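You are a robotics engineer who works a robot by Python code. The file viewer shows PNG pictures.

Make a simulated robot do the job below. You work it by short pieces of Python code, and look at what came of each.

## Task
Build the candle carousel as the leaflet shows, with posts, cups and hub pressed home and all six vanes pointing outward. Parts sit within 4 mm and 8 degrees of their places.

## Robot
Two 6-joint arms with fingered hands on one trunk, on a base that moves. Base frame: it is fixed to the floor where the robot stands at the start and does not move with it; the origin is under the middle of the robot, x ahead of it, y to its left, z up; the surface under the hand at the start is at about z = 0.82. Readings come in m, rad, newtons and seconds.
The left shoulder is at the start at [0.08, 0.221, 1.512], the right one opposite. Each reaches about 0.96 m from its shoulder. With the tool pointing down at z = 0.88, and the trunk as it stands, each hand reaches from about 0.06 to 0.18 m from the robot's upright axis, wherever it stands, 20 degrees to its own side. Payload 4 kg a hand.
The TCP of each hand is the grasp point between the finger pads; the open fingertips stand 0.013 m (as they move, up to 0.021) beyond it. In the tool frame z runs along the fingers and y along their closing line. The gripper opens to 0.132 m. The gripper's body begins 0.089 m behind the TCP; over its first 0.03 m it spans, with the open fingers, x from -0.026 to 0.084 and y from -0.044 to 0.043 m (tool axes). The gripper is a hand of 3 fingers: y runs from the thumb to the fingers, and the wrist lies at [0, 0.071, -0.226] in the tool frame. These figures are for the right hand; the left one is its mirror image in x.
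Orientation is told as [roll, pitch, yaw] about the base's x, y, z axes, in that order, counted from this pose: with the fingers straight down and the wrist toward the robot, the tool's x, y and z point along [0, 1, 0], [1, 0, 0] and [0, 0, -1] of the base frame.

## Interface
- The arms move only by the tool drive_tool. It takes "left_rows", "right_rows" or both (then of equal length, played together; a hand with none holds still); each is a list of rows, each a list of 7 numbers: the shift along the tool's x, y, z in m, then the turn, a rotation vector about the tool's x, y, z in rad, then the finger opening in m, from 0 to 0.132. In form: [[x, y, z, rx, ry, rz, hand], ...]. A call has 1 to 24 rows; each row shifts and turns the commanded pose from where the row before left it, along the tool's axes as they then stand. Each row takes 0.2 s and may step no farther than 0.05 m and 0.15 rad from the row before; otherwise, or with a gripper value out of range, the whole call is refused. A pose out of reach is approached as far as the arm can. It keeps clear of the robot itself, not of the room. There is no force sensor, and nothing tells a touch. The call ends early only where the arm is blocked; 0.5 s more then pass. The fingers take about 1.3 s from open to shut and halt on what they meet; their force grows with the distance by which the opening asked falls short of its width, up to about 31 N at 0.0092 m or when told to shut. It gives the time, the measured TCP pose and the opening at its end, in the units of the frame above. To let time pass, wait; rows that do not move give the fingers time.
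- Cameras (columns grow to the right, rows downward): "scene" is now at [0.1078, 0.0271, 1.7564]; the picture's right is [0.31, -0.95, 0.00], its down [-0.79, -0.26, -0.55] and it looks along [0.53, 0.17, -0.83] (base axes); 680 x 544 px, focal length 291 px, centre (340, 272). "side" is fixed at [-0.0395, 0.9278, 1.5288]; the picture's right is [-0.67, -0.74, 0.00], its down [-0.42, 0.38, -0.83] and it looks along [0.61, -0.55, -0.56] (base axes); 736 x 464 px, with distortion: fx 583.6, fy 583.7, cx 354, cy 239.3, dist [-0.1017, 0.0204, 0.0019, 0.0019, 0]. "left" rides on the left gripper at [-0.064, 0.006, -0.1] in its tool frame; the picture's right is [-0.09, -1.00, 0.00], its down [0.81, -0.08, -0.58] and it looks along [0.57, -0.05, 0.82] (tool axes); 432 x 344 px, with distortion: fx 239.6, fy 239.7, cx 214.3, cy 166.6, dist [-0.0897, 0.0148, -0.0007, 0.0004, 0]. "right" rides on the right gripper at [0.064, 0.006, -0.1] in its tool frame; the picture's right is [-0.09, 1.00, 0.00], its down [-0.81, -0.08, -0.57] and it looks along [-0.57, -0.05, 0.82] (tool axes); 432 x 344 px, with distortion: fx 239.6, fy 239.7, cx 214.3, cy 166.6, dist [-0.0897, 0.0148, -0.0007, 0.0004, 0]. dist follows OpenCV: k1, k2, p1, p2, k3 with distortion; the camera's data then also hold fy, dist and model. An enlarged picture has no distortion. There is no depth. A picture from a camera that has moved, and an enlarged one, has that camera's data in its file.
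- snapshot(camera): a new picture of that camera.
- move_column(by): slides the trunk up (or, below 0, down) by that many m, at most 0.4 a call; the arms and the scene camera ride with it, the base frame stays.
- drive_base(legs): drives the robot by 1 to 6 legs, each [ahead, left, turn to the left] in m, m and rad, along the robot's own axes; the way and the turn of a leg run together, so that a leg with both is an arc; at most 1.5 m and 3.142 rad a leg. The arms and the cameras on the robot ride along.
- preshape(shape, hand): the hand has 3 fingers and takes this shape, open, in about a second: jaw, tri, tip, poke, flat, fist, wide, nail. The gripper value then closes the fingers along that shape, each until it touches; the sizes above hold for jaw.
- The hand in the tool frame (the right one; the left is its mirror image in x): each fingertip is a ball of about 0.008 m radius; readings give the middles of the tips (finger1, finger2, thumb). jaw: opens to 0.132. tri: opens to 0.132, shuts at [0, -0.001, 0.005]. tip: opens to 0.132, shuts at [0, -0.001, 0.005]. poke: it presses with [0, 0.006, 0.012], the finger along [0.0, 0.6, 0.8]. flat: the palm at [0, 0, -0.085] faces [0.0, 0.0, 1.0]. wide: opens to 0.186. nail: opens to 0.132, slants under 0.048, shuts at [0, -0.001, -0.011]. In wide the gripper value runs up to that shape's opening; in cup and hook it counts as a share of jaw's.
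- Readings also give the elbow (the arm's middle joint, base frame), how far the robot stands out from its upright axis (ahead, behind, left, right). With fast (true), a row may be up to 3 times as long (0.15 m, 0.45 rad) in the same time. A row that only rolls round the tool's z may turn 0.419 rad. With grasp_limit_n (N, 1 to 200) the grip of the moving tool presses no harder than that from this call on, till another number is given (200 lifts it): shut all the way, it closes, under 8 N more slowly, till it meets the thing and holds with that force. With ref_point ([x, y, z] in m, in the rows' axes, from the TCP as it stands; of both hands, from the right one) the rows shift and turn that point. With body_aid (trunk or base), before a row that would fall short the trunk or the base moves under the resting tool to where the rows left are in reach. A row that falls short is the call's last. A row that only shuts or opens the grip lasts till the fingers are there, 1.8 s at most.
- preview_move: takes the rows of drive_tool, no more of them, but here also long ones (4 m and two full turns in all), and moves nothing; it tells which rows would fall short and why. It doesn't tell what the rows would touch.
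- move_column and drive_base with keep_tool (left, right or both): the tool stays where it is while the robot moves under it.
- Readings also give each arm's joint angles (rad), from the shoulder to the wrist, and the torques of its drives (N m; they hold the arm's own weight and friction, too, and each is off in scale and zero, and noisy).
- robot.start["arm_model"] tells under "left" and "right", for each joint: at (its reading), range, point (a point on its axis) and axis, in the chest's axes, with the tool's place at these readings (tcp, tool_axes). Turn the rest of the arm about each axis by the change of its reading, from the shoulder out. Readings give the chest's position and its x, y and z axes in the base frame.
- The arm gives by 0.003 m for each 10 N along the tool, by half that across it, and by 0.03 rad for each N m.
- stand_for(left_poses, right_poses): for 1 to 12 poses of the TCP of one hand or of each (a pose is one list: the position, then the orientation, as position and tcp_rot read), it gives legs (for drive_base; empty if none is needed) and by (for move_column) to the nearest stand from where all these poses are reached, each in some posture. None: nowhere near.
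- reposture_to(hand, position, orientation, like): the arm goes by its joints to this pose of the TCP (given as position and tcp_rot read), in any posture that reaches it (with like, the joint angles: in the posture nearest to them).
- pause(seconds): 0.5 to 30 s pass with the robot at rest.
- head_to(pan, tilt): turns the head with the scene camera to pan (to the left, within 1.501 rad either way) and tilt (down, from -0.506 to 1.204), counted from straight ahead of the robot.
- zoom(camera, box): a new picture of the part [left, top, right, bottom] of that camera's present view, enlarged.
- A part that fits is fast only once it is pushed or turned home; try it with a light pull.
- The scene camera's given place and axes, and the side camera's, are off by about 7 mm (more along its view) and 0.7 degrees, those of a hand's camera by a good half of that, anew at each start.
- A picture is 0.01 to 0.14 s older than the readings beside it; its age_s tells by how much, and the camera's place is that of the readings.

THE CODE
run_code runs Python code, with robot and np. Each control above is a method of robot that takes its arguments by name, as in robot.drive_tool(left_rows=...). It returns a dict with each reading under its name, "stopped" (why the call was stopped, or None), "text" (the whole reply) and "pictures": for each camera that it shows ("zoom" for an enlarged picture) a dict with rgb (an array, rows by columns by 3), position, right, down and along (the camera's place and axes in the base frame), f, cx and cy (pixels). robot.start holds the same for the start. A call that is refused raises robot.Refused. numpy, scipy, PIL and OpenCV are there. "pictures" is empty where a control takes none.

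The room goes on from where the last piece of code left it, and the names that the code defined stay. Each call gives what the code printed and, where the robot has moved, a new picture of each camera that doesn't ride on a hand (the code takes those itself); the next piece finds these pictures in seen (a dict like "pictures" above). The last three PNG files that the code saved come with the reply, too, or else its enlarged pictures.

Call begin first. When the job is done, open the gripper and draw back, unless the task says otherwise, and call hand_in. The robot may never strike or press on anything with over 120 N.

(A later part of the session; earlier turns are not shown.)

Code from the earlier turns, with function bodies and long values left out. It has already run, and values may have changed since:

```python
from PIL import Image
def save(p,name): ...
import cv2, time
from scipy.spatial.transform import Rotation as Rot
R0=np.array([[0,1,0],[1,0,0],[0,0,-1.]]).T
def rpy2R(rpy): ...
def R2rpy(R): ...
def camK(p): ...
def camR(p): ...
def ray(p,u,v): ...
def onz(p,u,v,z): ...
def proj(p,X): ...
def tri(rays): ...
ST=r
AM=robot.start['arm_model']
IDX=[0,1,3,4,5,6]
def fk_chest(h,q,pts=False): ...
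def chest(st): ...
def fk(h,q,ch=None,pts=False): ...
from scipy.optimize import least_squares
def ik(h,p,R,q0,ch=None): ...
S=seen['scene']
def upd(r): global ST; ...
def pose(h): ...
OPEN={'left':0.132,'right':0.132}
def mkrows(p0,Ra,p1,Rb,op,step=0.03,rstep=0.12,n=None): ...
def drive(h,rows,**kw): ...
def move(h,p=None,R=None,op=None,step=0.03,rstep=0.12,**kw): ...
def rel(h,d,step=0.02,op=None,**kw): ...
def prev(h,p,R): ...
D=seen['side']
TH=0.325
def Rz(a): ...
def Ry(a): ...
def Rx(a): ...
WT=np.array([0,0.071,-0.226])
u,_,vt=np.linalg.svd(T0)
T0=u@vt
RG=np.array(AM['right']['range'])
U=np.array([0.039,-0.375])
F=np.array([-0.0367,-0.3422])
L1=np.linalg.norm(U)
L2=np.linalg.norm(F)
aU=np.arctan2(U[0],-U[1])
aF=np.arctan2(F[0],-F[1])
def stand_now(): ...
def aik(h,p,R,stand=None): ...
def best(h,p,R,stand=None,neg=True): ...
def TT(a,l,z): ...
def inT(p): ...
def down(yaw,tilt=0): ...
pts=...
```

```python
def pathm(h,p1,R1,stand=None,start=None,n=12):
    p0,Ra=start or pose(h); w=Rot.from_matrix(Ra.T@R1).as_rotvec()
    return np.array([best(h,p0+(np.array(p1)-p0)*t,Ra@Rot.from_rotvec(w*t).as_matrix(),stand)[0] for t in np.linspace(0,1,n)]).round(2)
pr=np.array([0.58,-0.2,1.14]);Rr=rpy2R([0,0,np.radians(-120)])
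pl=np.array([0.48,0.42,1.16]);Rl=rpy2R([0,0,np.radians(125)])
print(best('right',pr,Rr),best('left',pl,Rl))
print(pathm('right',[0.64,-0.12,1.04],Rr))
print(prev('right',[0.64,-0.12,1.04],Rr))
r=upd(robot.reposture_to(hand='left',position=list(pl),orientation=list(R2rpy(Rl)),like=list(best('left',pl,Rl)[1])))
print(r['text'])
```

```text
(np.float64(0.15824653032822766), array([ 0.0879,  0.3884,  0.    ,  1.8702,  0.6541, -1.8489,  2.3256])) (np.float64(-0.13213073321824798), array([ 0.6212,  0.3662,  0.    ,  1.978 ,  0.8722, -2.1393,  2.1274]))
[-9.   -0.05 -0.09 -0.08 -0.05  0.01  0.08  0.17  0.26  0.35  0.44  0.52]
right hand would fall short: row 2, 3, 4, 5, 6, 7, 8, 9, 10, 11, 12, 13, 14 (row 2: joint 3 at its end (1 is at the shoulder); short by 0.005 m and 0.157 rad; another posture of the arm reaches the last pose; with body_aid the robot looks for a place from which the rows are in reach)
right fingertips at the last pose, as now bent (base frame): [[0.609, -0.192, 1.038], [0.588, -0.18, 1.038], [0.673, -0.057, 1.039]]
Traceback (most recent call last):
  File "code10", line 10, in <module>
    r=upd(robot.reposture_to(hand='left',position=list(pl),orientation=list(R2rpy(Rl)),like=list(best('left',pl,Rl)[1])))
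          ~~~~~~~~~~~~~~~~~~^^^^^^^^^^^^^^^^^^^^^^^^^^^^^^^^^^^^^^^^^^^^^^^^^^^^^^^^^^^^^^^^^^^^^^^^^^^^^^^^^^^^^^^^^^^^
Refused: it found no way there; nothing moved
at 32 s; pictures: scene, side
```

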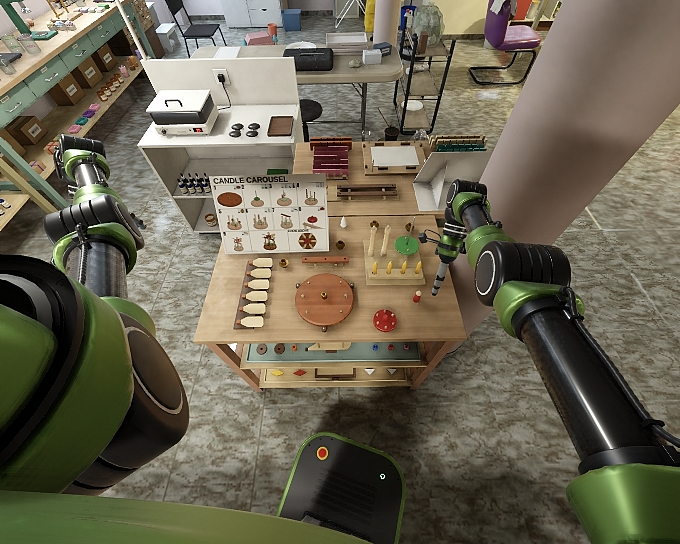

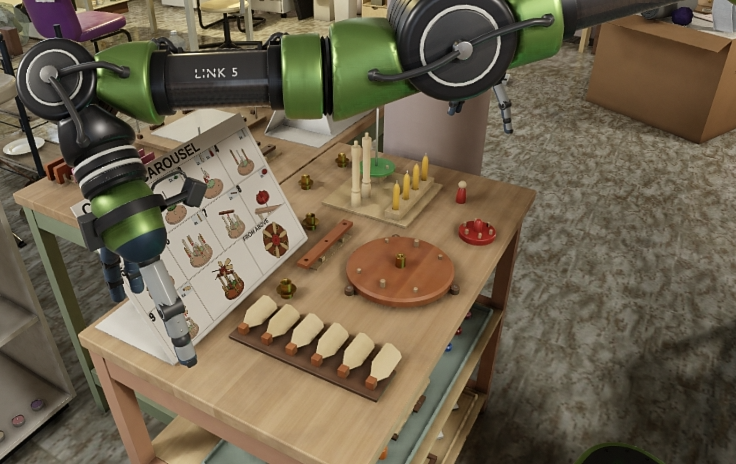

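```python
def jpath(h,q1,n=None):
    q0=np.array(ST[h+'_joint angles']); q1=np.array(q1)
    p0,Ra=pose(h); pf,Rf=fk(h,q0); dp=p0-pf; dR=Ra@Rf.T
    fine=[fk(h,q0+(q1-q0)*t) for t in np.linspace(0,1,101)]
    P=[(p0,Ra)]; last=0
    for i in range(1,101):
        p,R=fine[i]; p=p+dp; R=dR@R
        if i==100 or np.linalg.norm(p-P[-1][0])>0.03 or Rot.from_matrix(P[-1][1].T@R).magnitude()>0.09: P.append((p,R))
    return P
def follow(h,P,**kw):
    rows=[]
    for (a,A),(b,B) in zip(P[:-1],P[1:]): rows+=mkrows(a,A,b,B,OPEN[h],0.048,0.14)
    return drive(h,rows,**kw)
pr=np.array([0.55,-0.25,1.2]);Rr=Rz(np.radians(-100))@R0@Ry(np.radians(35))
pl=np.array([0.50,0.36,1.2]);Rl=Rz(np.radians(100))@R0@Ry(np.radians(-35))
for h,p,R in [('right',pr,Rr),('left',pl,Rl)]:
    m,q=best(h,p,R); print(m,q,R[:,2]); print(np.array([x[0] for x in jpath(h,q)])[::2])
```

```text
0.20611650075507804 [ 0.229   0.1451  0.      2.3089  0.7565 -1.801   1.7229] [ 0.5649 -0.0996 -0.8192]
[[ 0.6767 -0.0931  1.0288]
 [ 0.7052 -0.113   1.0262]
 [ 0.7245 -0.1353  1.0297]
 [ 0.7339 -0.1587  1.0385]
 [ 0.7335 -0.1818  1.0519]
 [ 0.7235 -0.2033  1.0693]
 [ 0.7045 -0.2219  1.0901]
 [ 0.6739 -0.2377  1.1164]
 [ 0.6304 -0.2479  1.1485]
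 [ 0.5778 -0.2495  1.1836]]
0.0311806468626441 [ 0.5872  0.1394  0.      2.3168  0.9872 -1.9759  1.5715] [ 0.5649  0.0996 -0.8192]
[[0.4351 0.7816 1.1289]
 [0.4762 0.7786 1.1176]
 [0.5122 0.7703 1.1126]
 [0.5421 0.7562 1.1125]
 [0.5655 0.7363 1.116 ]
 [0.5822 0.7105 1.1219]
 [0.5924 0.679  1.1293]
 [0.5963 0.6319 1.1398]
 [0.5906 0.5767 1.1514]
 [0.5753 0.5144 1.1643]
 [0.5528 0.4534 1.1774]
 [0.5253 0.3963 1.1905]
 [0.5042 0.3598 1.1995]]
at 32 s; pictures: none, as the robot has not moved
```

```python
print('leaflet top right',tri([ray(S,326,173),ray(D,240,116)]))
qr=best('right',pr,Rr)[1]; ql=best('left',pl,Rl)[1]; ql=qr.copy()
r=upd(robot.move_column(by=0.05))
r=follow('right',jpath('right',qr)); print(r['right_joint angles'],qr)
r=follow('left',jpath('left',ql)); print(r['text'])
```

```text
leaflet top right (array([0.943 , 0.3549, 1.0698]), [0.0030811807846264447, 0.0030811807846262023])
[0.241, 0.131, 0.0, 2.328, 0.764, -1.806, 1.717] [ 0.229   0.1451  0.      2.3089  0.7565 -1.801   1.7229]
time_s: 43.9
left_position: [0.5519, 0.2494, 1.2492]
left_tcp_rot: [-0.614, 0.0, 1.74]
left_opening: 0.1316
left_shape: jaw
left_fingertips: [[-0.0128, 0.074, 0.0046], [0.0125, 0.0745, 0.0045], [-0.0003, -0.0744, 0.0044]]
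left_joint angles: [0.229, 0.143, 0.0, 2.307, 0.756, -1.794, 1.716]
left_joint torques: [0.35, 13.57, 1.64, 2.75, 0.11, 1.31, -0.8]
left_elbow: [0.1701, 0.2424, 1.1936]
right_position: [0.5457, -0.2514, 1.2505]
right_tcp_rot: [0.612, 0.002, -1.743]
right_opening: 0.1318
right_shape: jaw
right_fingertips: [[0.0117, 0.0738, 0.0055], [-0.0124, 0.0738, 0.0055], [-0.0003, -0.0746, 0.0038]]
right_joint angles: [0.239, 0.131, 0.0, 2.327, 0.763, -1.806, 1.719]
right_joint torques: [0.27, 9.48, 0.34, 5.89, 0.12, 0.59, -0.21]
right_elbow: [0.1592, -0.242, 1.1963]
left joints allow a turn about the tool's z of: [0.175, -1.222]
trunk travel left (down, up): [-0.815, 0.025]
robot x, y, heading: [-0.001, 0.0004, 0.0]
stands out: [0.58, 0.29, 0.353, 0.356]
chest position: [0.0017, 0.0002, 1.561]
chest axes: [[1.0, 0.0, -0.0015], [0.0, 1.0, 0.0002], [0.0015, -0.0002, 1.0]]
head pan, tilt: [0.318, 0.981]
at 44 s; pictures: scene, side
```

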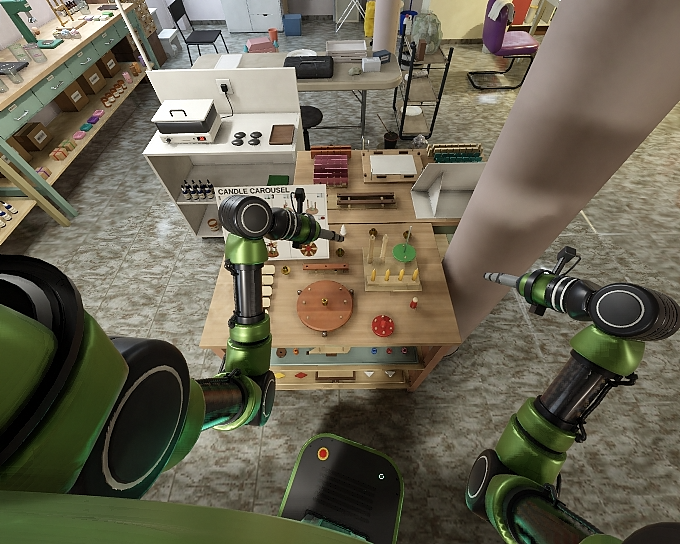

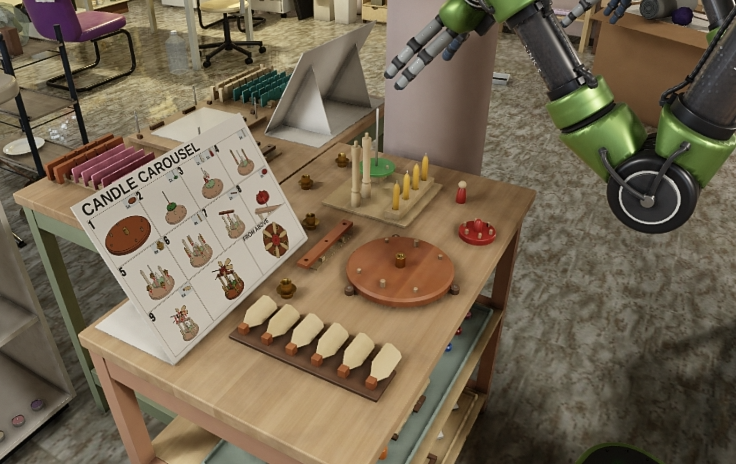

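```python
r=upd(robot.drive_base(legs=[[0,0,0.325],[0.12,0,0]]))
r=upd(robot.head_to(pan=0.0,tilt=1.05))
print(r['text'])
```

```text
time_s: 48.3
left_position: [0.5612, 0.4521, 1.2491]
left_tcp_rot: [-0.61, 0.001, 2.066]
left_opening: 0.1316
left_shape: jaw
left_fingertips: [[-0.0128, 0.074, 0.0046], [0.0125, 0.0745, 0.0045], [-0.0003, -0.0744, 0.0044]]
left_joint angles: [0.229, 0.147, 0.0, 2.302, 0.757, -1.798, 1.717]
left_joint torques: [0.35, 12.44, 1.9, 4.12, 0.2, 1.0, -0.7]
left_elbow: [0.2027, 0.3229, 1.1936]
right_position: [0.7145, -0.0253, 1.2498]
right_tcp_rot: [0.613, 0.002, -1.417]
right_opening: 0.1318
right_shape: jaw
right_fingertips: [[0.0117, 0.0738, 0.0055], [-0.0124, 0.0738, 0.0055], [-0.0003, -0.0746, 0.0038]]
right_joint angles: [0.239, 0.131, 0.0, 2.327, 0.763, -1.806, 1.717]
right_joint torques: [1.1, 10.09, -1.13, 6.23, 0.34, 0.58, -0.07]
right_elbow: [0.3485, -0.1365, 1.1932]
trunk travel left (down, up): [-0.813, 0.027]
robot x, y, heading: [0.116, 0.0395, 0.325]
stands out: [0.581, 0.29, 0.354, 0.355]
chest position: [0.1197, 0.0402, 1.5604]
chest axes: [[0.9478, 0.319, -0.0022], [-0.319, 0.9478, 0.0], [0.0021, 0.0007, 1.0]]
head pan, tilt: [0.002, 1.052]
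at 48 s; pictures: scene, side
```

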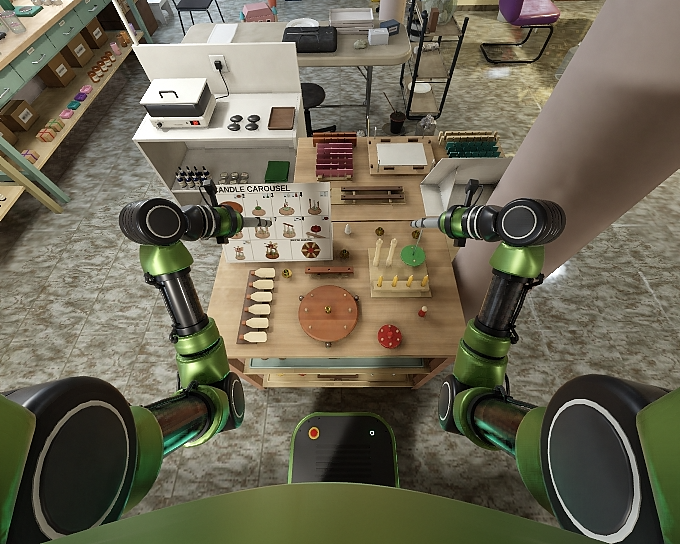

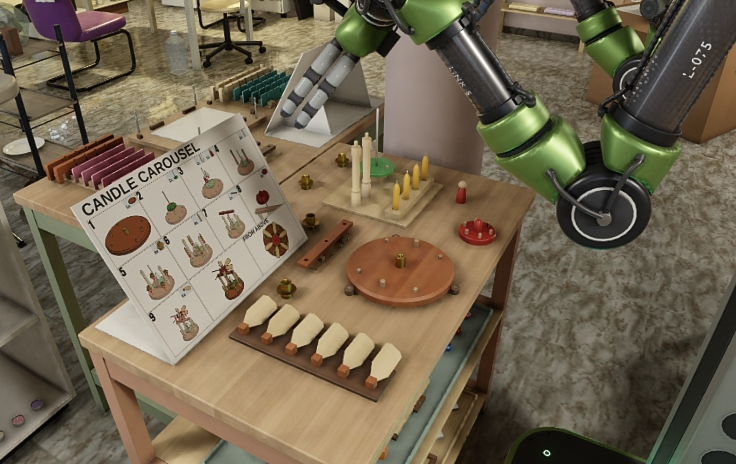

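```python
def snap(c): return robot.snapshot(camera=c)['pictures'][c]
def zoom(c,box): return robot.zoom(camera=c,box=[float(b) for b in box])['pictures']['zoom']
def goto(h,p,R):
    m,q=best(h,p,R)
    if m<0.02: raise Exception(f'unreachable {m} {q}')
    P=jpath(h,q); P[-1]=(np.array(p,float),R)
    return follow(h,P)
CAMT={}
for h in ['left','right']:
    p=snap(h); t,R=pose(h); CAMT[h]=(R.T@(p['position']-t),R.T@camR(p)); print(CAMT[h])
def aim(h,X,dist,R):
    c,C=CAMT[h]; return np.array(X)-R@(c+C[:,2]*dist)
R=down(-110,25); p=aim('right',TT(0.626,0.0,0.84),0.36,R); print(inT(p),best('right',p,R))
R=down(-110,45); p=aim('right',TT(0.626,0.0,0.84),0.30,R); print(inT(p),best('right',p,R))
R=down(-100,45); p=aim('right',TT(0.626,0.0,0.84),0.32,R); print(inT(p),best('right',p,R))
goto('right',p,R); P=snap('right'); save(P,'a.png'); Z=zoom('right',[140,100,280,212]); save(Z,'b.png'); print({k:v for k,v in Z.items() if k!='rgb'},Z['rgb'].shape)
```

```text
(array([-0.0637,  0.0061, -0.0997]), array([[-0.092 ,  0.8146,  0.5726],
       [-0.9957, -0.0742, -0.0542],
       [-0.0017, -0.5753,  0.8181]]))
(array([ 0.0628,  0.0058, -0.0996]), array([[-0.0915, -0.8148, -0.5724],
       [ 0.9958, -0.0755, -0.0516],
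       [-0.0012, -0.5748,  0.8183]]))
[ 0.6662 -0.0282  1.0772] (np.float64(0.6354909372053872), array([-0.4268,  0.0362,  0.    ,  1.9301,  0.2545, -1.1994,  2.1881]))
[ 0.5982 -0.0002  1.0202] (np.float64(0.49409981290702687), array([-0.759 , -0.2135,  0.    ,  1.8834, -0.3058, -0.7056,  2.5079]))
[ 0.595  -0.0054  1.0398] (np.float64(0.5759428902600063), array([-0.6636, -0.2715,  0.    ,  1.9897,  0.0457, -0.7188,  2.0902]))
{'position': array([0.5412, 0.1783, 1.1543]), 'right': array([ 0.0856, -0.9943, -0.0636]), 'down': array([-0.9828, -0.0738, -0.1696]), 'along': array([ 0.164 ,  0.077 , -0.9834]), 'f': 723.6, 'cx': 229.2, 'cy': 204.1, 'age_s': 0.046} (343, 432, 3)
at 52 s; pictures: scene, side, a.png, b.png
```

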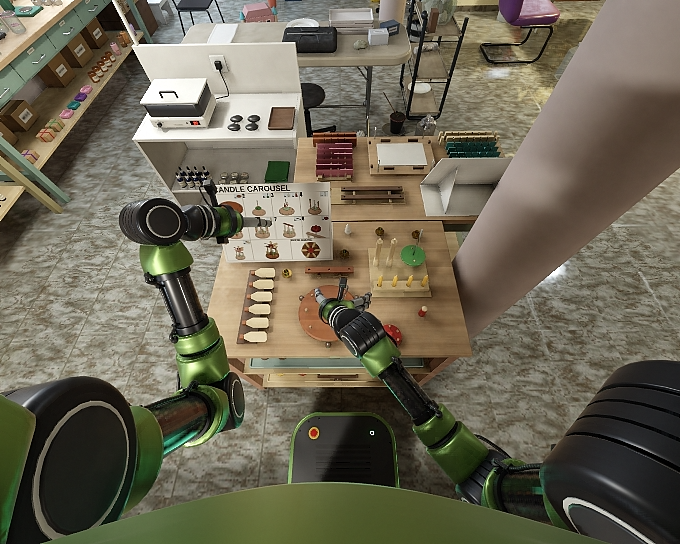

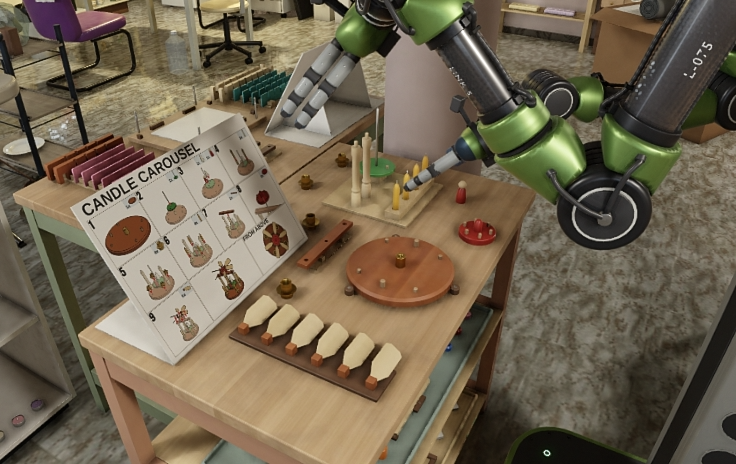

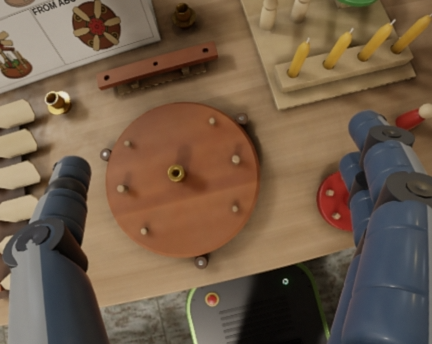

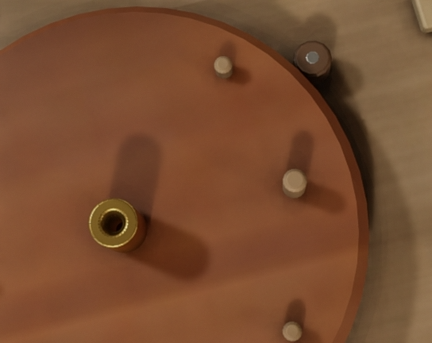

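```python
for i in range(3):
    r=upd(robot.pause(seconds=0.5)); p=snap('right'); t,R=pose('right'); print(t,r['right_tcp_rot'],R.T@(p['position']-t),(R.T@camR(p))[:,2])
def zat(c,base,X,half):
    # zoom about the projection of X; half = half width in base pixels
    u,v=proj(base,X)[0]; H,W=base['rgb'].shape[:2]; hh=half*H/W
    return zoom(c,[max(0,u-half),max(0,v-hh),min(W,u+half),min(H,v+hh)])
P=snap('right')
marks={'s1':onz(P,105,154,0.835),'s2':onz(P,243,119,0.835),'s3':onz(P,202,262,0.835),'bush':onz(P,176,173,0.865),'h1':onz(P,106,77,0.85),'h2':onz(P,155,63,0.85),'h3':onz(P,205,50,0.85)}
ims=[]
for k,X in marks.items():
    Z=zat('right',P,X,36); print(k,inT(X),Z['f'],proj(Z,X),Z['rgb'].shape,Z['position']); ims.append(cv2.resize(Z['rgb'],(432,344)))
ims.append(P['rgb'])
Image.fromarray(np.vstack([np.hstack(ims[:4]),np.hstack(ims[4:])])).save('a.png')
```

```text
[0.5667 0.1862 1.0386] [0.785, -0.002, -1.419] [ 0.063   0.0043 -0.1006] [-0.5721 -0.0531  0.8184]
[0.5667 0.1862 1.0386] [0.785, -0.002, -1.419] [ 0.0629  0.0043 -0.1005] [-0.5723 -0.053   0.8184]
[0.5667 0.1862 1.0386] [0.785, -0.002, -1.419] [ 0.0629  0.0043 -0.1005] [-0.5723 -0.053   0.8184]
s1 [0.6848 0.1509 0.835 ] 1348.5 [[220.7724 172.4861]] (343, 432, 3) [0.5411 0.1782 1.1542]
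s2 [ 0.6836 -0.0522  0.835 ] 1405.7 [[214.0479 173.6926]] (343, 432, 3) [0.5411 0.1782 1.1542]
s3 [0.5107 0.0477 0.835 ] 1358.0 [[217.4282 167.7149]] (343, 432, 3) [0.5411 0.1782 1.1542]
bush [0.6265 0.05   0.865 ] 1416.9 [[218.0073 170.7041]] (343, 432, 3) [0.5411 0.1782 1.1542]
h1 [0.7949 0.1257 0.85  ] 1301.8 [[222.2961 176.6581]] (343, 432, 3) [0.5411 0.1782 1.1542]
h2 [0.7951 0.05   0.85  ] 1321.3 [[220.3254 175.8514]] (343, 432, 3) [0.5411 0.1782 1.1542]
h3 [ 0.7947 -0.025   0.85  ] 1333.3 [[216.941  175.3928]] (343, 432, 3) [0.5411 0.1782 1.1542]
at 54 s; pictures: scene, side, a.png
```

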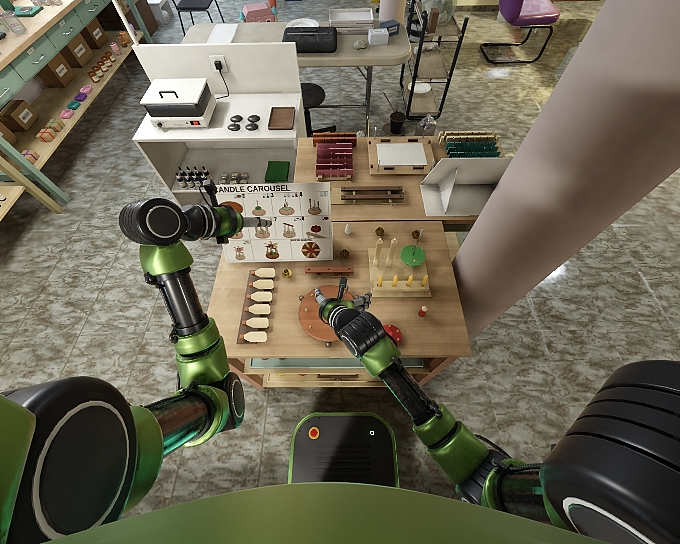

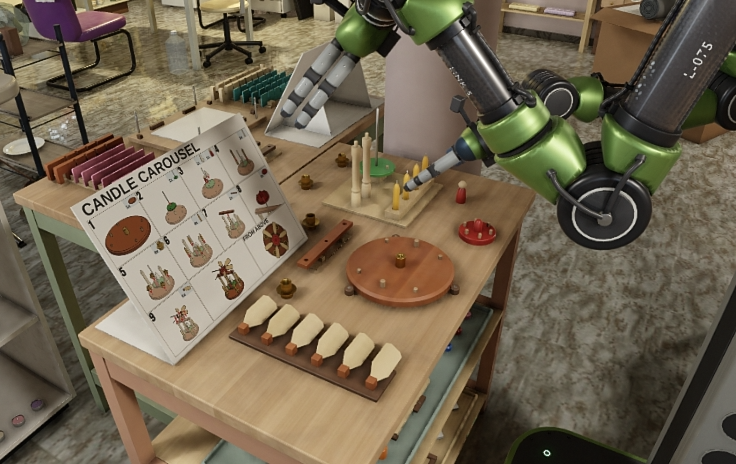

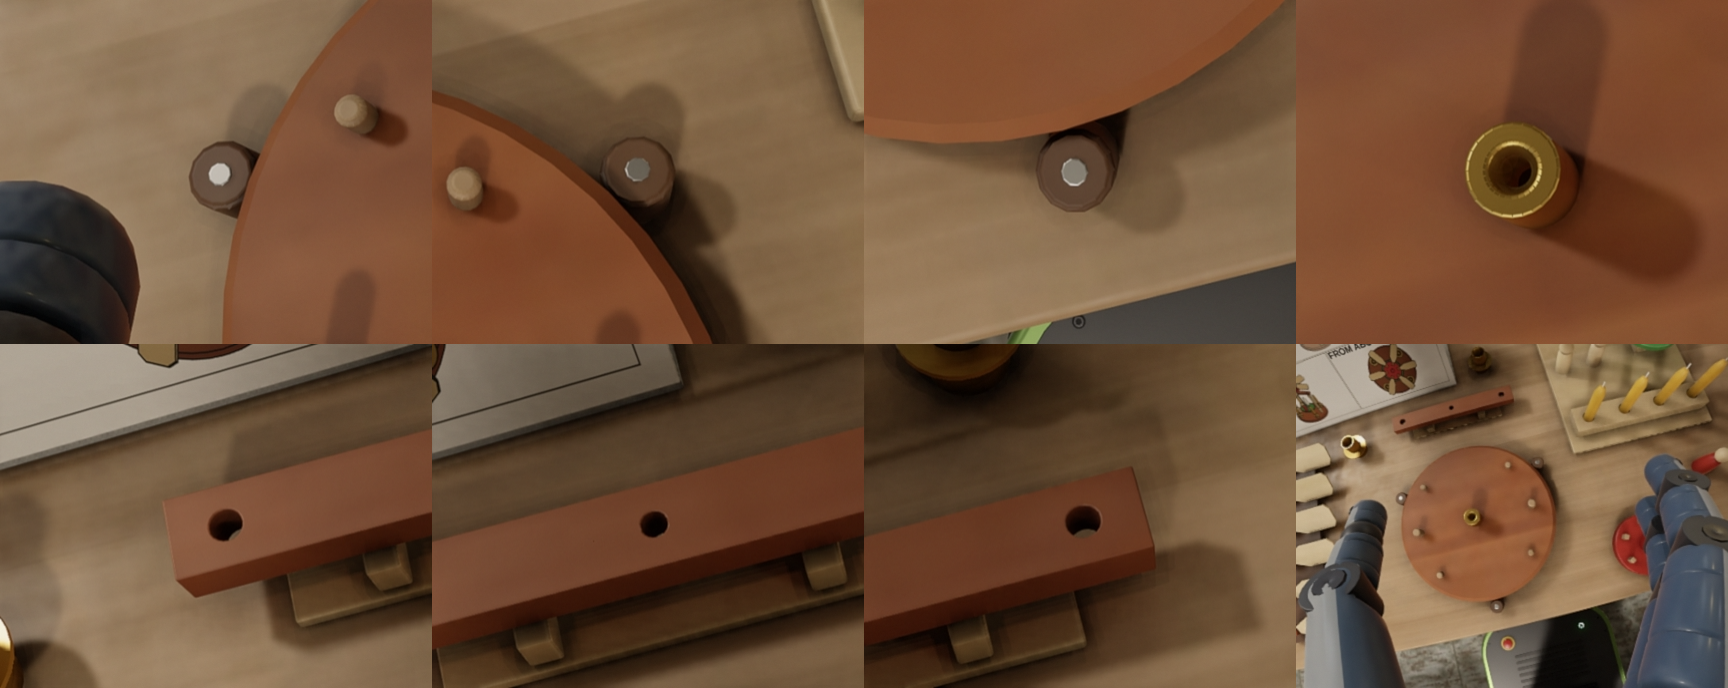

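```python
CAL={'right':[],'left':[]}
def visible(P,X,m=8):
    u,v=proj(P,X)[0]; H,W=P['rgb'].shape[:2]
    return m<u<W-m and m<v<H-m and (X-P['position'])@P['along']>0.03
def collect(h,keys):
    upd(robot.pause(seconds=0.5)); P=snap(h); e=dict(P=P,pose=pose(h),q=ST[h+'_joint angles'],ch=chest(ST),Z={})
    for k in keys:
        if visible(P,marks[k]): e['Z'][k]=zat(h,P,marks[k],36)
    CAL[h].append(e)
def calposes(h):
    s=1 if h=='right' else -1; out=[]
    for yaw,tilt,roll,dist in [(-100,45,0,0.30),(-70,45,0,0.3),(-60,20,0,0.33),(-90,10,0,0.33),(-120,5,0,0.33),(-125,25,0,0.31),(-110,35,20,0.31),(-90,35,-20,0.31),(-90,65,0,0.30),(-60,65,0,0.32),(-90,85,0,0.36),(-60,85,0,0.36),(-80,50,25,0.3),(-80,55,-25,0.3),(-100,45,0,0.40)]:
        R=down(s*yaw,s*tilt)@Rx(np.radians(roll)); p=aim(h,TT(0.645,0.05,0.84),dist,R)
        p=p+R@np.array([-0.0*s,0,0]); p[2]=max(p[2],1.0)
        m=best(h,p,R)[0]; print(yaw,tilt,roll,inT(p),round(m,2),'wrist',inT(p+R@WT))
        if m>0.08: out.append((p,R))
    return out
PS=calposes('right')
```

```text
-100 45 0 [0.6176 0.045  1.0202] 0.75 wrist [0.4479 0.0028 1.18  ]
-70 45 0 [0.6238 0.032  1.0202] 0.73 wrist [ 0.4979 -0.0894  1.18  ]
-60 20 0 [0.7028 0.0704 1.0433] 0.45 wrist [ 0.6713 -0.0297  1.2556]
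-90 10 0 [0.7396 0.0388 1.0297] 0.66 wrist [ 0.7004 -0.0322  1.2523]
-120 5 0 [ 0.7353 -0.0151  1.0207] 0.67 wrist [ 0.6828 -0.0668  1.2459]
-125 25 0 [0.671  0.0194 1.0281] 0.37 wrist [0.552  0.016  1.2329]
-110 35 20 [ 0.6358 -0.0129  1.0215] 0.7 wrist [ 0.4852 -0.1113  1.1756]
-90 35 -20 [0.6539 0.0931 1.0272] 0.71 wrist [0.5182 0.1037 1.221 ]
-90 65 0 [0.5589 0.0403 1.0004] 0.35 wrist [ 0.354  -0.0307  1.0959]
-60 65 0 [ 0.5671 -0.0073  1.0177] 0.74 wrist [ 0.4252 -0.1712  1.1132]
-90 85 0 [0.4633 0.0372 1.    ] 0.48 wrist [ 0.2381 -0.0338  1.0197]
-60 85 0 [ 0.494  -0.0519  1.    ] 0.63 wrist [ 0.3345 -0.226   1.0197]
-80 50 25 [ 0.6296 -0.0242  1.0058] 0.66 wrist [ 0.5254 -0.2049  1.1182]
-80 55 -25 [0.5874 0.0935 1.0074] 0.43 wrist [0.3926 0.0908 1.1421]
-100 45 0 [0.5996 0.0429 1.1185] 0.46 wrist [0.4299 0.0008 1.2783]
at 54 s; pictures: none, as the robot has not moved
```

```python
keys=['s1','s2','s3','h2','h1','h3']
t0=time.time()
for p,R in PS:
    r=goto('right',p,R); 
    if r.get('stopped'): break
    collect('right',keys); t,Rm=pose('right'); print((t-p)*1000,Rot.from_matrix(Rm@R.T).as_rotvec()*1000)
print(time.time()-t0)
def montage(ims,cols,name,size=None):
    if size: ims=[cv2.resize(i,size,interpolation=cv2.INTER_AREA) for i in ims]
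    H=max(i.shape[0] for i in ims);W=max(i.shape[1] for i in ims)
    rows=int(np.ceil(len(ims)/cols)); M=np.zeros((rows*H,cols*W,3),np.uint8)
    for k,i in enumerate(ims): M[(k//cols)*H:(k//cols)*H+i.shape[0],(k%cols)*W:(k%cols)*W+i.shape[1]]=i
    Image.fromarray(M).save(name)
montage([e['P']['rgb'] for e in CAL['right']],4,'a.png')
```

```text
[-2.2247 -0.0635  2.935 ] [ 0.6326  2.5201 -2.6695]
[ 1.9771 -0.0962 -1.665 ] [-3.3751 -2.1834 -1.2703]
[-2.2062  0.1829  0.3479] [6.8286 3.3136 0.1873]
[-0.4134  0.3854 -0.1046] [-1.437   1.1335 -0.2044]
[1.2341 0.2214 1.2635] [ 2.9967 -5.4246  3.3856]
[-1.4537  0.3884 -0.158 ] [-2.9536 -2.9544 -0.3348]
[ 1.2186 -1.0901 -0.5809] [-1.8718  4.9174 -4.4399]
[-0.1548  0.5661  0.2104] [-1.0695  0.245   1.4966]
[ 1.5691 -0.8673 -0.4767] [-0.7762 -0.8275  0.7966]
[-1.7555  0.2715  0.6321] [6.0477 0.0036 0.1885]
[-0.3474 -1.7134  0.4   ] [-2.0546 -3.2985 -0.2   ]
[ 0.5669  1.8528 -2.6   ] [-0.9682 -1.8121  1.198 ]
[ 0.3679 -2.4803 -1.7949] [-1.3849  5.1168 -2.5607]
[-1.114   0.2887  2.1956] [ 0.0631 -1.6354  0.5439]
[-0.8038 -0.1518 -1.2998] [-4.7018 -2.3364  1.3333]
111.4783308506012
at 110 s; pictures: scene, side, a.png
```

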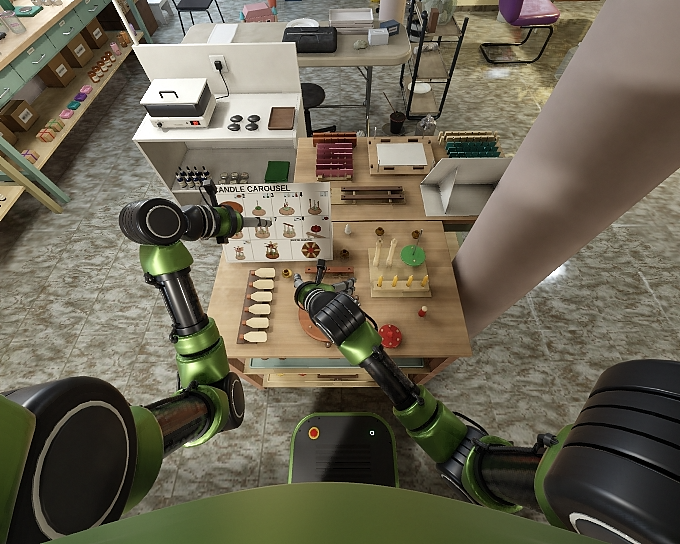

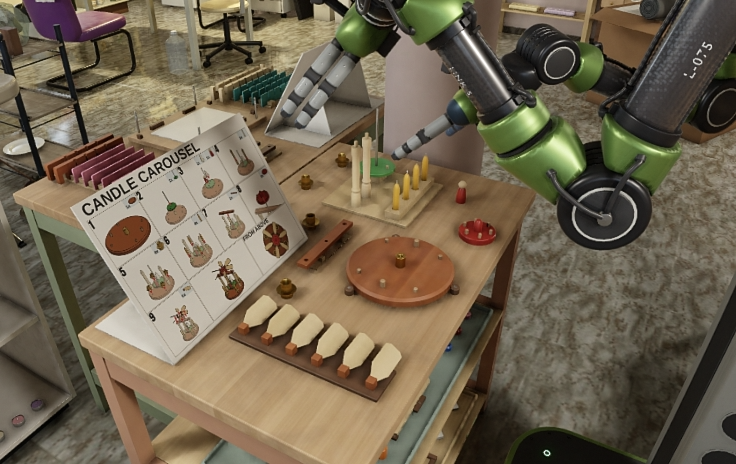

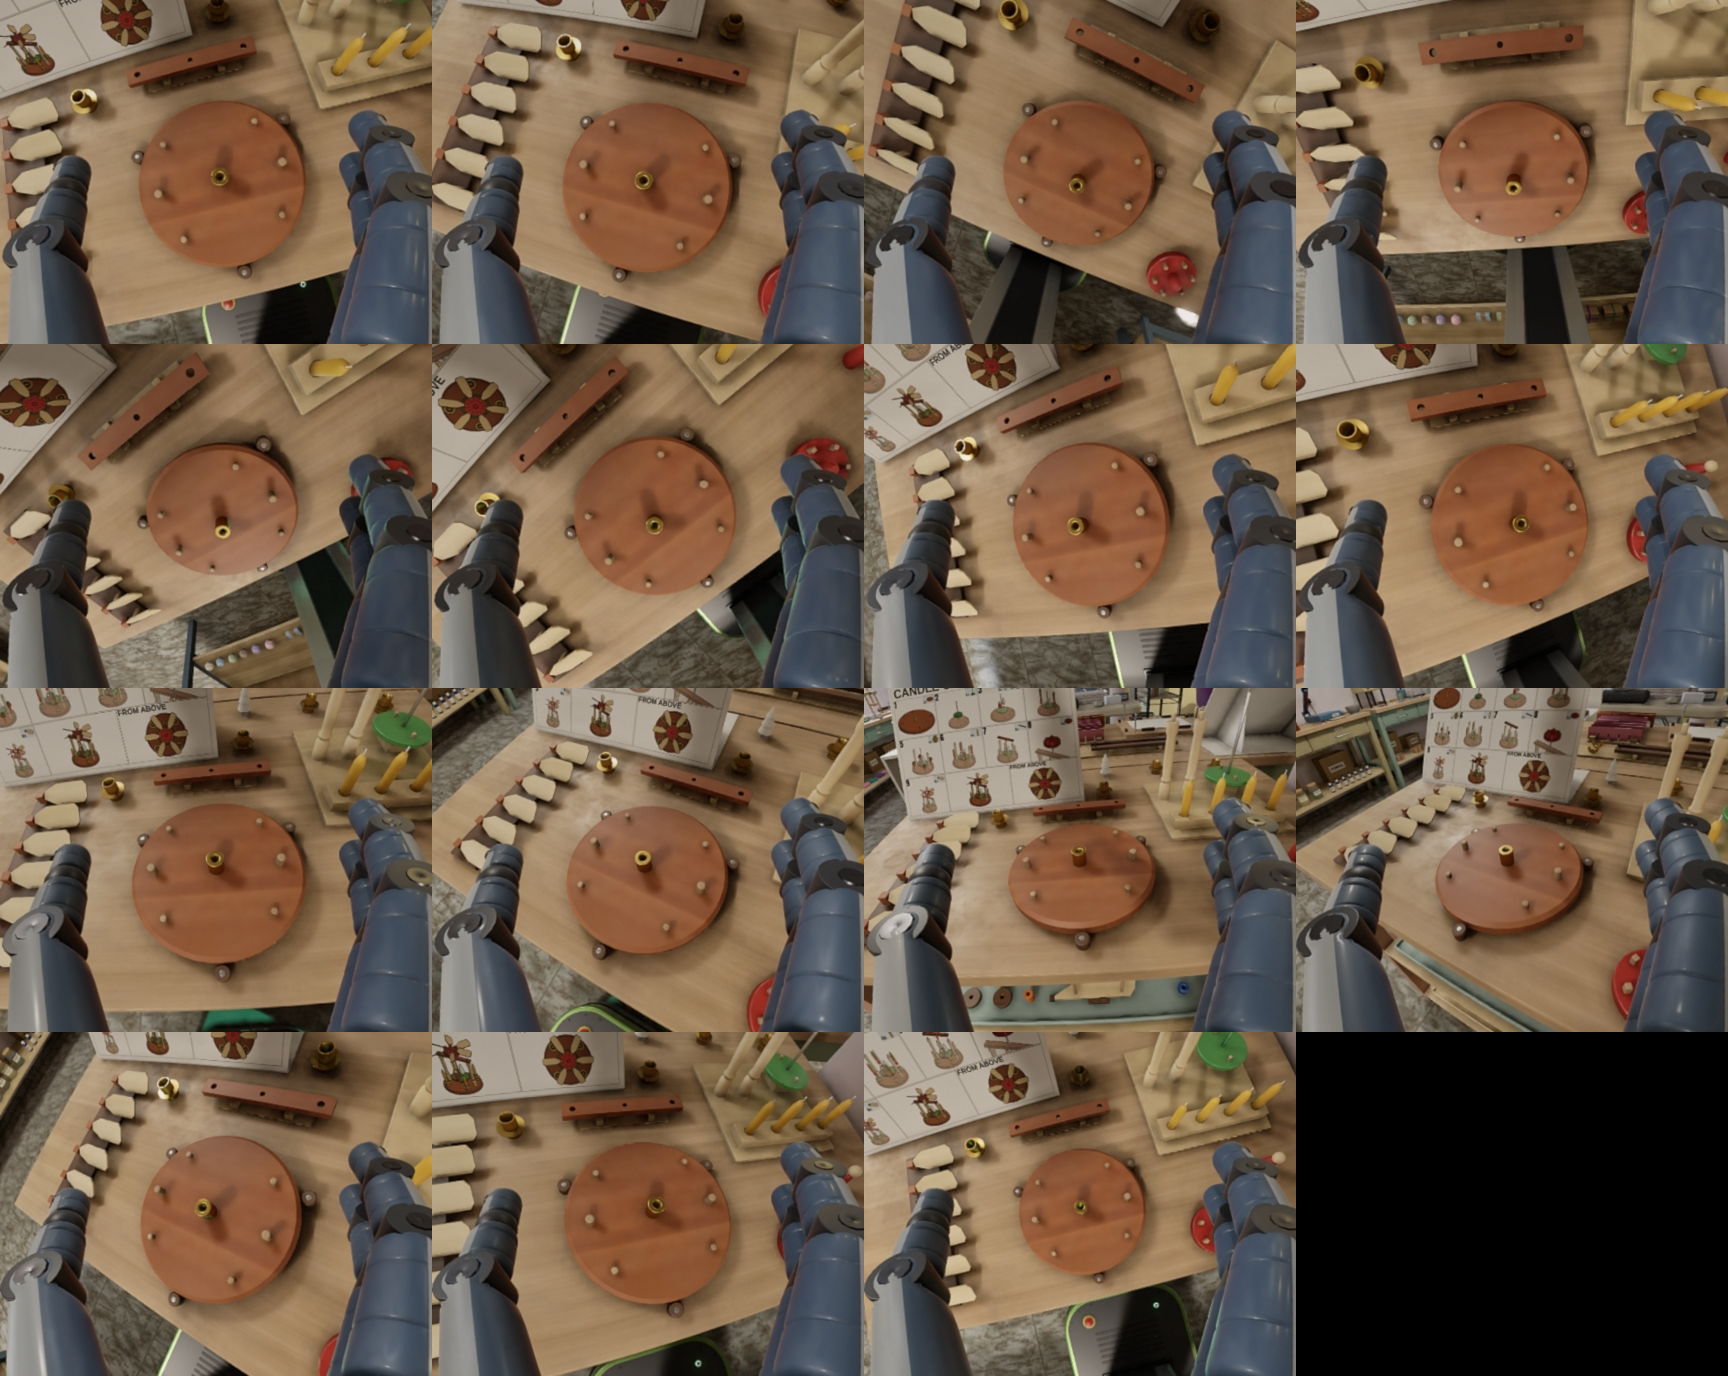

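```python
from scipy import ndimage as ndi
def det_mark(Z,k,X,win=70):
    im=cv2.GaussianBlur(Z['rgb'].astype(np.float32),(0,0),1.0); u,v=proj(Z,X)[0]
    dist=np.linalg.norm(X-Z['position']); cosv=abs((X-Z['position'])[2])/dist
    R_,G_,B_=im[...,0],im[...,1],im[...,2]
    if k[0]=='s':
        m=((B_+3)/(R_+3)>0.80)&(R_>45); rad=0.003
    else:
        bar=(R_>1.55*G_)&(R_>70); med=np.median(R_[bar]) if bar.sum()>100 else 120
        bar=(R_>1.4*G_)&(R_>0.68*med); m=ndi.binary_fill_holes(bar)&~bar; rad=0.0033 if k=='h2' else 0.0043
    m=ndi.binary_fill_holes(ndi.binary_opening(m,iterations=1))
    lab,n=ndi.label(m); A=np.pi*(rad*Z['f']/dist)**2*cosv; bestc=None
    for i in range(1,n+1):
        ys,xs=np.nonzero(lab==i)
        if not 0.55*A<len(xs)<1.6*A: continue
        c=np.array([xs.mean(),ys.mean()]); d=np.hypot(c[0]-u,c[1]-v)
        if d<win and (bestc is None or d<bestc[0]): bestc=(d,c,len(xs)/A)
    return None if bestc is None else bestc[1]
def detall(h):
    ims=[]
    for e in CAL[h]:
        e['uv']={}
        for k in keys:
            if k not in e['Z']: ims.append(np.zeros((100,100,3),np.uint8)); continue
            Z=e['Z'][k]; c=det_mark(Z,k,marks[k]); im=Z['rgb'].copy()
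            cc=proj(Z,marks[k])[0] if c is None else c
            if c is not None: e['uv'][k]=c; cv2.circle(im,tuple(np.round(c).astype(int)),1,(0,255,0),-1)
            ims.append(cv2.getRectSubPix(im,(100,100),(float(cc[0]),float(cc[1]))))
    montage(ims,18,'a.png')
detall('right')
```

```text
at 110 s; pictures: a.png
```

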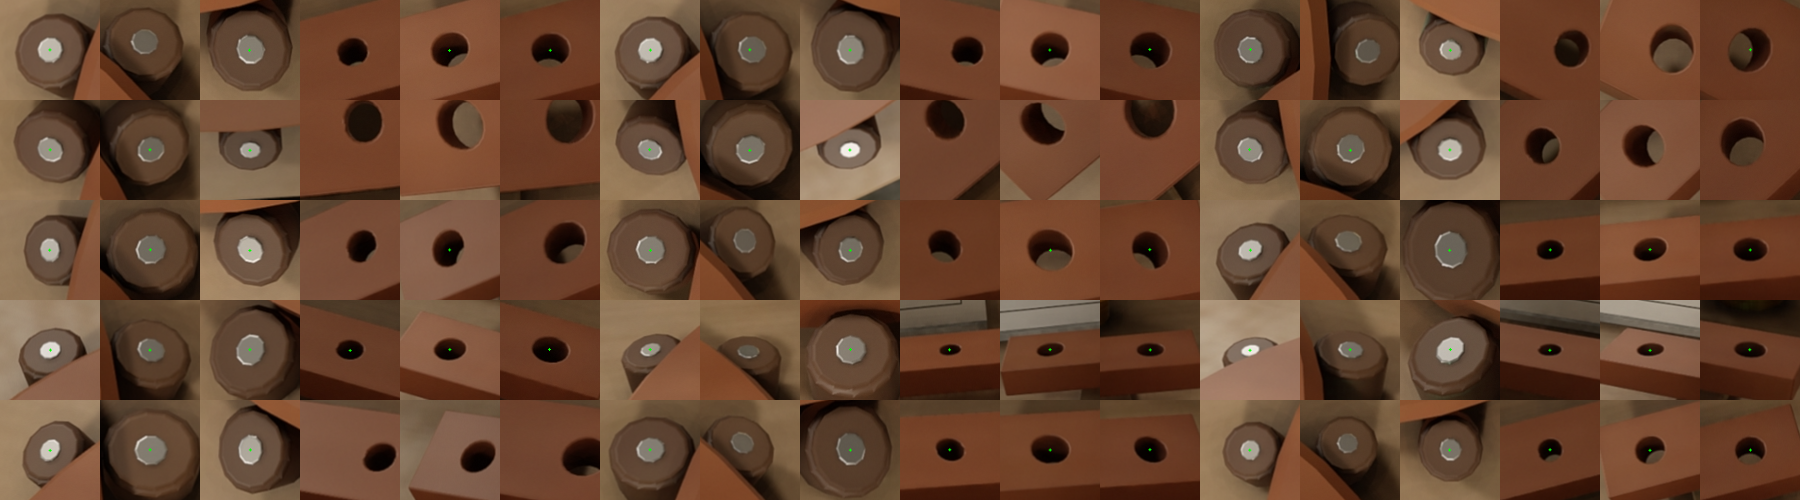

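```python
from scipy.optimize import minimize
def circ(X,r,n=(0,0,1),N=48,a0=0,a1=2*np.pi):
    n=np.array(n,float);n/=np.linalg.norm(n); e1=np.array([1.,0,0]) if abs(n[0])<0.9 else np.array([0,1.,0]); e1-=n*(e1@n); e1/=np.linalg.norm(e1); e2=np.cross(n,e1)
    t=np.linspace(a0,a1,N,endpoint=False); return np.array(X)+r*(np.outer(np.cos(t),e1)+np.outer(np.sin(t),e2))
def grads(Z,s=1.0):
    im=cv2.GaussianBlur(np.sqrt(Z['rgb'].astype(np.float32)+8),(0,0),s)
    return cv2.Sobel(im,cv2.CV_32F,1,0)/8,cv2.Sobel(im,cv2.CV_32F,0,1)/8
def samp(G,P):
    sh=P.shape[:-1]; P=P.reshape(-1,2)
    return np.stack([ndi.map_coordinates(G[...,c],[P[:,1],P[:,0]],order=1,mode='nearest') for c in range(3)],-1).reshape(*sh,3)
def fitcircle(Z,X,r,win=40,scales=(0.85,1,1.15)):
    gx,gy=grads(Z,1.3); E=proj(Z,circ(X,r)); c=proj(Z,X)[0]
    T=np.roll(E,-1,0)-np.roll(E,1,0); N=np.c_[T[:,1],-T[:,0]]; N/=np.linalg.norm(N,axis=1)[:,None]
    def sc(P):
        g=samp(gx,P)*N[:,0,None]+samp(gy,P)*N[:,1,None]; return np.sqrt(np.linalg.norm(g,axis=-1)).mean(-1)
    sh=np.mgrid[-win:win+1:2,-win:win+1:2].reshape(2,-1).T; b=(-1,)
    for s in scales:
        v=sc(c+(E-c)*s+sh[:,None,:]); i=v.argmax()
        if v[i]>b[0]: b=(v[i],sh[i],s)
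    o=minimize(lambda x:-sc(c+(E-c)*(1+x[2]/20)+x[:2]),np.r_[b[1],(b[2]-1)*20],method='Nelder-Mead',options=dict(xatol=0.02,fatol=1e-5,initial_simplex=np.r_[b[1],(b[2]-1)*20]+np.vstack([np.zeros(3),np.eye(3)])))
    return c+o.x[:2],r*(1+o.x[2]/20),-o.fun
MR={'s1':0.003,'s2':0.003,'s3':0.003,'h2':0.0036,'h1':0.0046,'h3':0.0046}
def detall(h):
    ims=[]
    for e in CAL[h]:
        e['uv']={}
        for k in keys:
            if k not in e['Z']: ims.append(np.zeros((100,100,3),np.uint8)); continue
            Z=e['Z'][k]; c,rr,s=fitcircle(Z,marks[k],MR[k],win=46); im=Z['rgb'].copy()
            e['uv'][k]=c; cv2.circle(im,tuple(np.round(c).astype(int)),1,(0,255,0),-1)
            ims.append(cv2.getRectSubPix(im,(100,100),(float(c[0]),float(c[1]))))
    montage(ims,18,'a.png')
detall('right')
def ba(h,src,fixed=None):
    obs=[]
    for i,e in enumerate(CAL[h]):
        for k,c in e['uv'].items():
            Z=e['Z'][k]; obs.append((i,keys.index(k),(c[0]-Z['cx'])/Z['f'],(c[1]-Z['cy'])/Z['f']))
    def cam(e):
        if src=='pic': return np.array(e['P']['position']),camR(e['P'])
        t,R=e['pose'] if src=='tcp' else fk(h,e['q'],e['ch'])
        return t+R@CAMT[h][0],R@CAMT[h][1]
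    C=[cam(e) for e in CAL[h]]
    def f(x):
        dR=Rot.from_rotvec(x[3:6]).as_matrix(); Xs=x[6:].reshape(-1,3); o=[]
        for i,j,a,b in obs:
            t,R=C[i]; c=dR.T@(R.T@(Xs[j]-t)-x[:3]); o+=[(c[0]-a*c[2])*1000,(c[1]-b*c[2])*1000]
        return np.array(o)
    s=least_squares(f,np.r_[np.zeros(6),np.ravel([marks[k] for k in keys])],loss='soft_l1',f_scale=0.7,x_scale=0.001)
    print(src,'med',np.median(np.abs(s.fun)),'rms',np.sqrt(np.mean(s.fun**2)),s.x[:6]*1000); return s,obs
for src in ['pic','tcp','fk']:
    s,obs=ba('right',src); print(np.array([inT(x) for x in s.x[6:].reshape(-1,3)]))
```

```text
pic med 0.4450401928959846 rms 0.7236798130848031 [-1.5838 -4.0859  4.5348 -1.0168  4.0008 -5.2827]
[[ 0.6881  0.1482  0.8338]
 [ 0.6899 -0.0517  0.8341]
 [ 0.5158  0.0469  0.8341]
 [ 0.8009  0.0491  0.8433]
 [ 0.8001  0.1248  0.8432]
 [ 0.8015 -0.0266  0.8435]]
tcp med 0.46941746053310446 rms 0.6032377292896206 [ 0.1441 -5.0869  2.8503 -0.1546  0.1051  4.5516]
[[ 0.689   0.1462  0.8355]
 [ 0.6887 -0.0533  0.8356]
 [ 0.5161  0.0465  0.8355]
 [ 0.8004  0.0464  0.8449]
 [ 0.8004  0.1219  0.845 ]
 [ 0.8003 -0.0292  0.845 ]]
fk med 0.590579218009965 rms 0.8061906208723963 [-3.3934 -6.6237 -0.1141 -4.9751  7.1183  0.3252]
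[[ 0.687   0.148   0.8357]
 [ 0.6878 -0.0545  0.8359]
 [ 0.5118  0.0464  0.8356]
 [ 0.8006  0.0471  0.8456]
 [ 0.8001  0.1237  0.8455]
 [ 0.8009 -0.0295  0.8457]]
at 110 s; pictures: a.png
```

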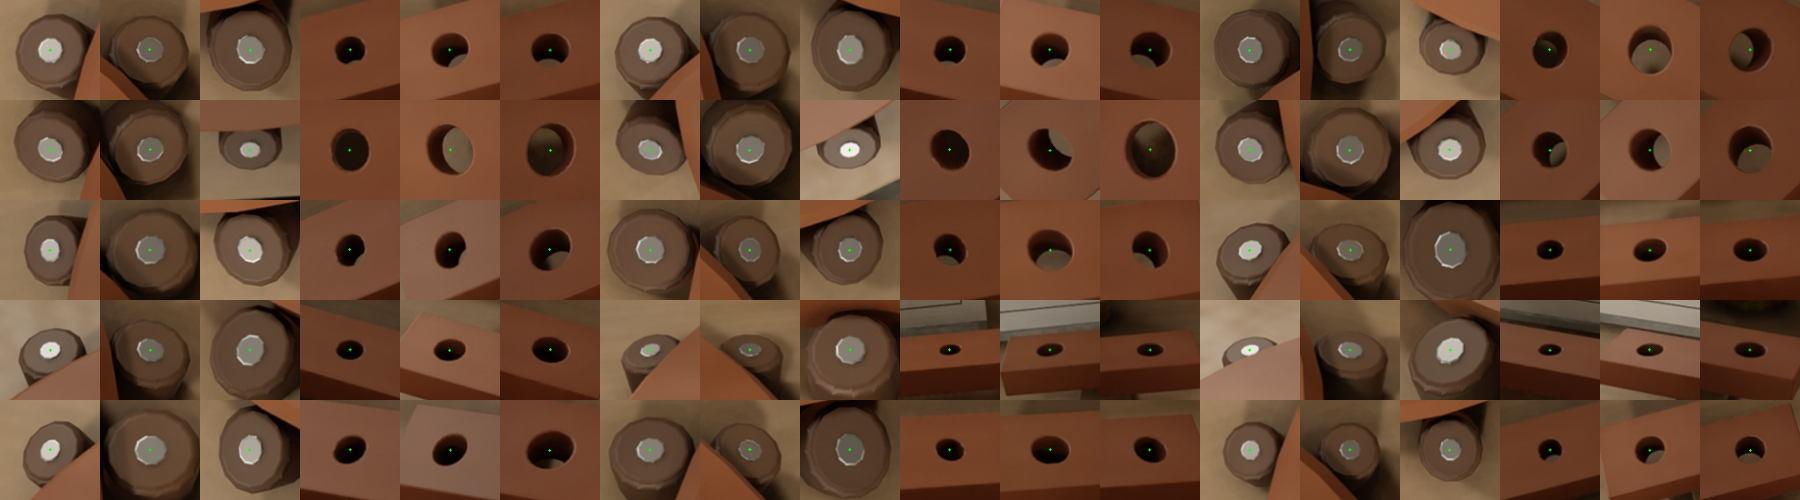

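```python
for e in CAL['right']:
    t,R=e['pose']; P=e['P']; print(R.T@(P['position']-t)*1000, Rot.from_matrix(CAMT['right'][1].T@R.T@camR(P)).as_rotvec()*1000)
def orth(R):
    u,_,vt=np.linalg.svd(R); return u@vt
def ba2(h,fixed=False):
    E=CAL[h]; n=len(E); obs=[]
    for i,e in enumerate(E):
        for k,c in e['uv'].items():
            Z=e['Z'][k]; obs.append((i,keys.index(k),(c[0]-Z['cx'])/Z['f'],(c[1]-Z['cy'])/Z['f']))
    I=np.array([o[0] for o in obs]);J=np.array([o[1] for o in obs]);AB=np.array([o[2:] for o in obs])
    t0=np.array([e['pose'][0] for e in E]);Rt=np.array([e['pose'][1] for e in E])
    tp=np.array([e['P']['position'] for e in E]);Rp=np.array([orth(camR(e['P'])) for e in E])
    cN=np.mean([R.T@(p-t) for R,p,t in zip(Rt,tp,t0)],0); CN=orth(np.mean([R.T@Q for R,Q in zip(Rt,Rp)],0))
    X0=np.array([marks[k] for k in keys])
    def f(x,parts=False):
        c=cN+x[:3]; C=CN@Rot.from_rotvec(x[3:6]).as_matrix(); Xs=X0+x[6:24].reshape(-1,3); d=x[24:].reshape(n,6)
        t=t0+d[:,:3]; R=Rot.from_rotvec(d[:,3:]).as_matrix()@Rt
        pc=t+R@c; Rc=R@C
        v=np.einsum('nji,nj->ni',Rc[I],Xs[J]-pc[I]); r1=(v[:,:2]/v[:,2:]-AB)/0.0004
        dp=t+R@cN-tp; dr=Rot.from_matrix(R@CN@Rp.transpose(0,2,1)).as_rotvec()
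        if parts: return c,C,Xs,r1,d,dp,dr
        return np.r_[r1.ravel(),d[:,:3].ravel()/0.0005,d[:,3:].ravel()/0.002,dp.ravel()/0.0007,dr.ravel()/0.002,x[6:24]/(0.0002 if fixed else 1)]
    s=least_squares(f,np.zeros(24+6*n),loss='soft_l1',f_scale=2,x_scale=0.001)
    c,C,Xs,r1,d,dp,dr=f(s.x,True)
    print('cN',cN,'c',c,'rot',s.x[3:6]*1000,'img rms mrad',np.sqrt((r1**2).mean())*0.4); print('tcp sd',d.std(0)*1000,'pic sd',dp.std(0)*1000,dr.std(0)*1000)
    print('se',np.sqrt(np.diag(np.linalg.inv(s.jac.T@s.jac)))[:9]*1000)
    print(np.array([inT(x) for x in Xs])); return (cN,CN,c,C),Xs
HE={}
HE['right'],Xs=ba2('right')
```

```text
[ 64.0763   4.5346 -99.047 ] [-0.1505 -2.7958 -1.0154]
[ 63.9349   5.1039 -99.7893] [ 2.6387 -2.5734  2.1015]
[  63.4818    6.0123 -100.5214] [2.2127 0.8344 0.6842]
[  64.9673    7.3042 -100.2052] [ 2.1108 -1.1183 -1.7908]
[ 64.257    6.9778 -99.1447] [ 0.7931 -0.5079  2.4724]
[ 63.2254   5.6276 -99.9819] [-1.7902  0.1452  0.3839]
[  63.5591    5.149  -100.9455] [ 0.35   -1.6697  3.3158]
[  64.3483    5.8922 -100.5079] [-1.8366 -3.5216  2.3869]
[ 64.1259   5.1893 -99.406 ] [ 0.6635 -1.3924 -0.7741]
[ 63.6788   6.1071 -99.6197] [-1.8402 -2.1123  0.8008]
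[ 63.6683   5.084  -99.7172] [-0.6778 -2.7828 -0.6094]
[  63.6578    5.337  -101.1832] [ 0.0091 -2.5313  1.6524]
[ 64.4769   6.1367 -99.7349] [ 1.1801 -1.2766  1.4499]
[ 64.2427   4.2064 -99.5318] [-0.8811 -2.7204 -0.7576]
[ 65.5522   5.9577 -99.7843] [-3.0603 -1.7376  0.3355]
cN [ 0.0641  0.0056 -0.0999] c [ 0.0663  0.0057 -0.0946] rot [-1.8938  2.0463  3.7157] img rms mrad 0.12379416006181461
tcp sd [0.392  0.4373 0.3599 0.9658 1.122  0.8801] pic sd [0.5834 0.5063 0.3027] [0.9099 1.0896 1.017 ]
se [1.0476 0.4304 1.2894 1.3801 0.9273 1.3358 0.3289 0.6301 0.3754]
[[ 0.6893  0.1471  0.8349]
 [ 0.6892 -0.0532  0.835 ]
 [ 0.5158  0.047   0.8351]
 [ 0.8013  0.0468  0.8442]
 [ 0.8012  0.1227  0.8442]
 [ 0.8012 -0.029   0.8441]]
at 110 s; pictures: none, as the robot has not moved
```

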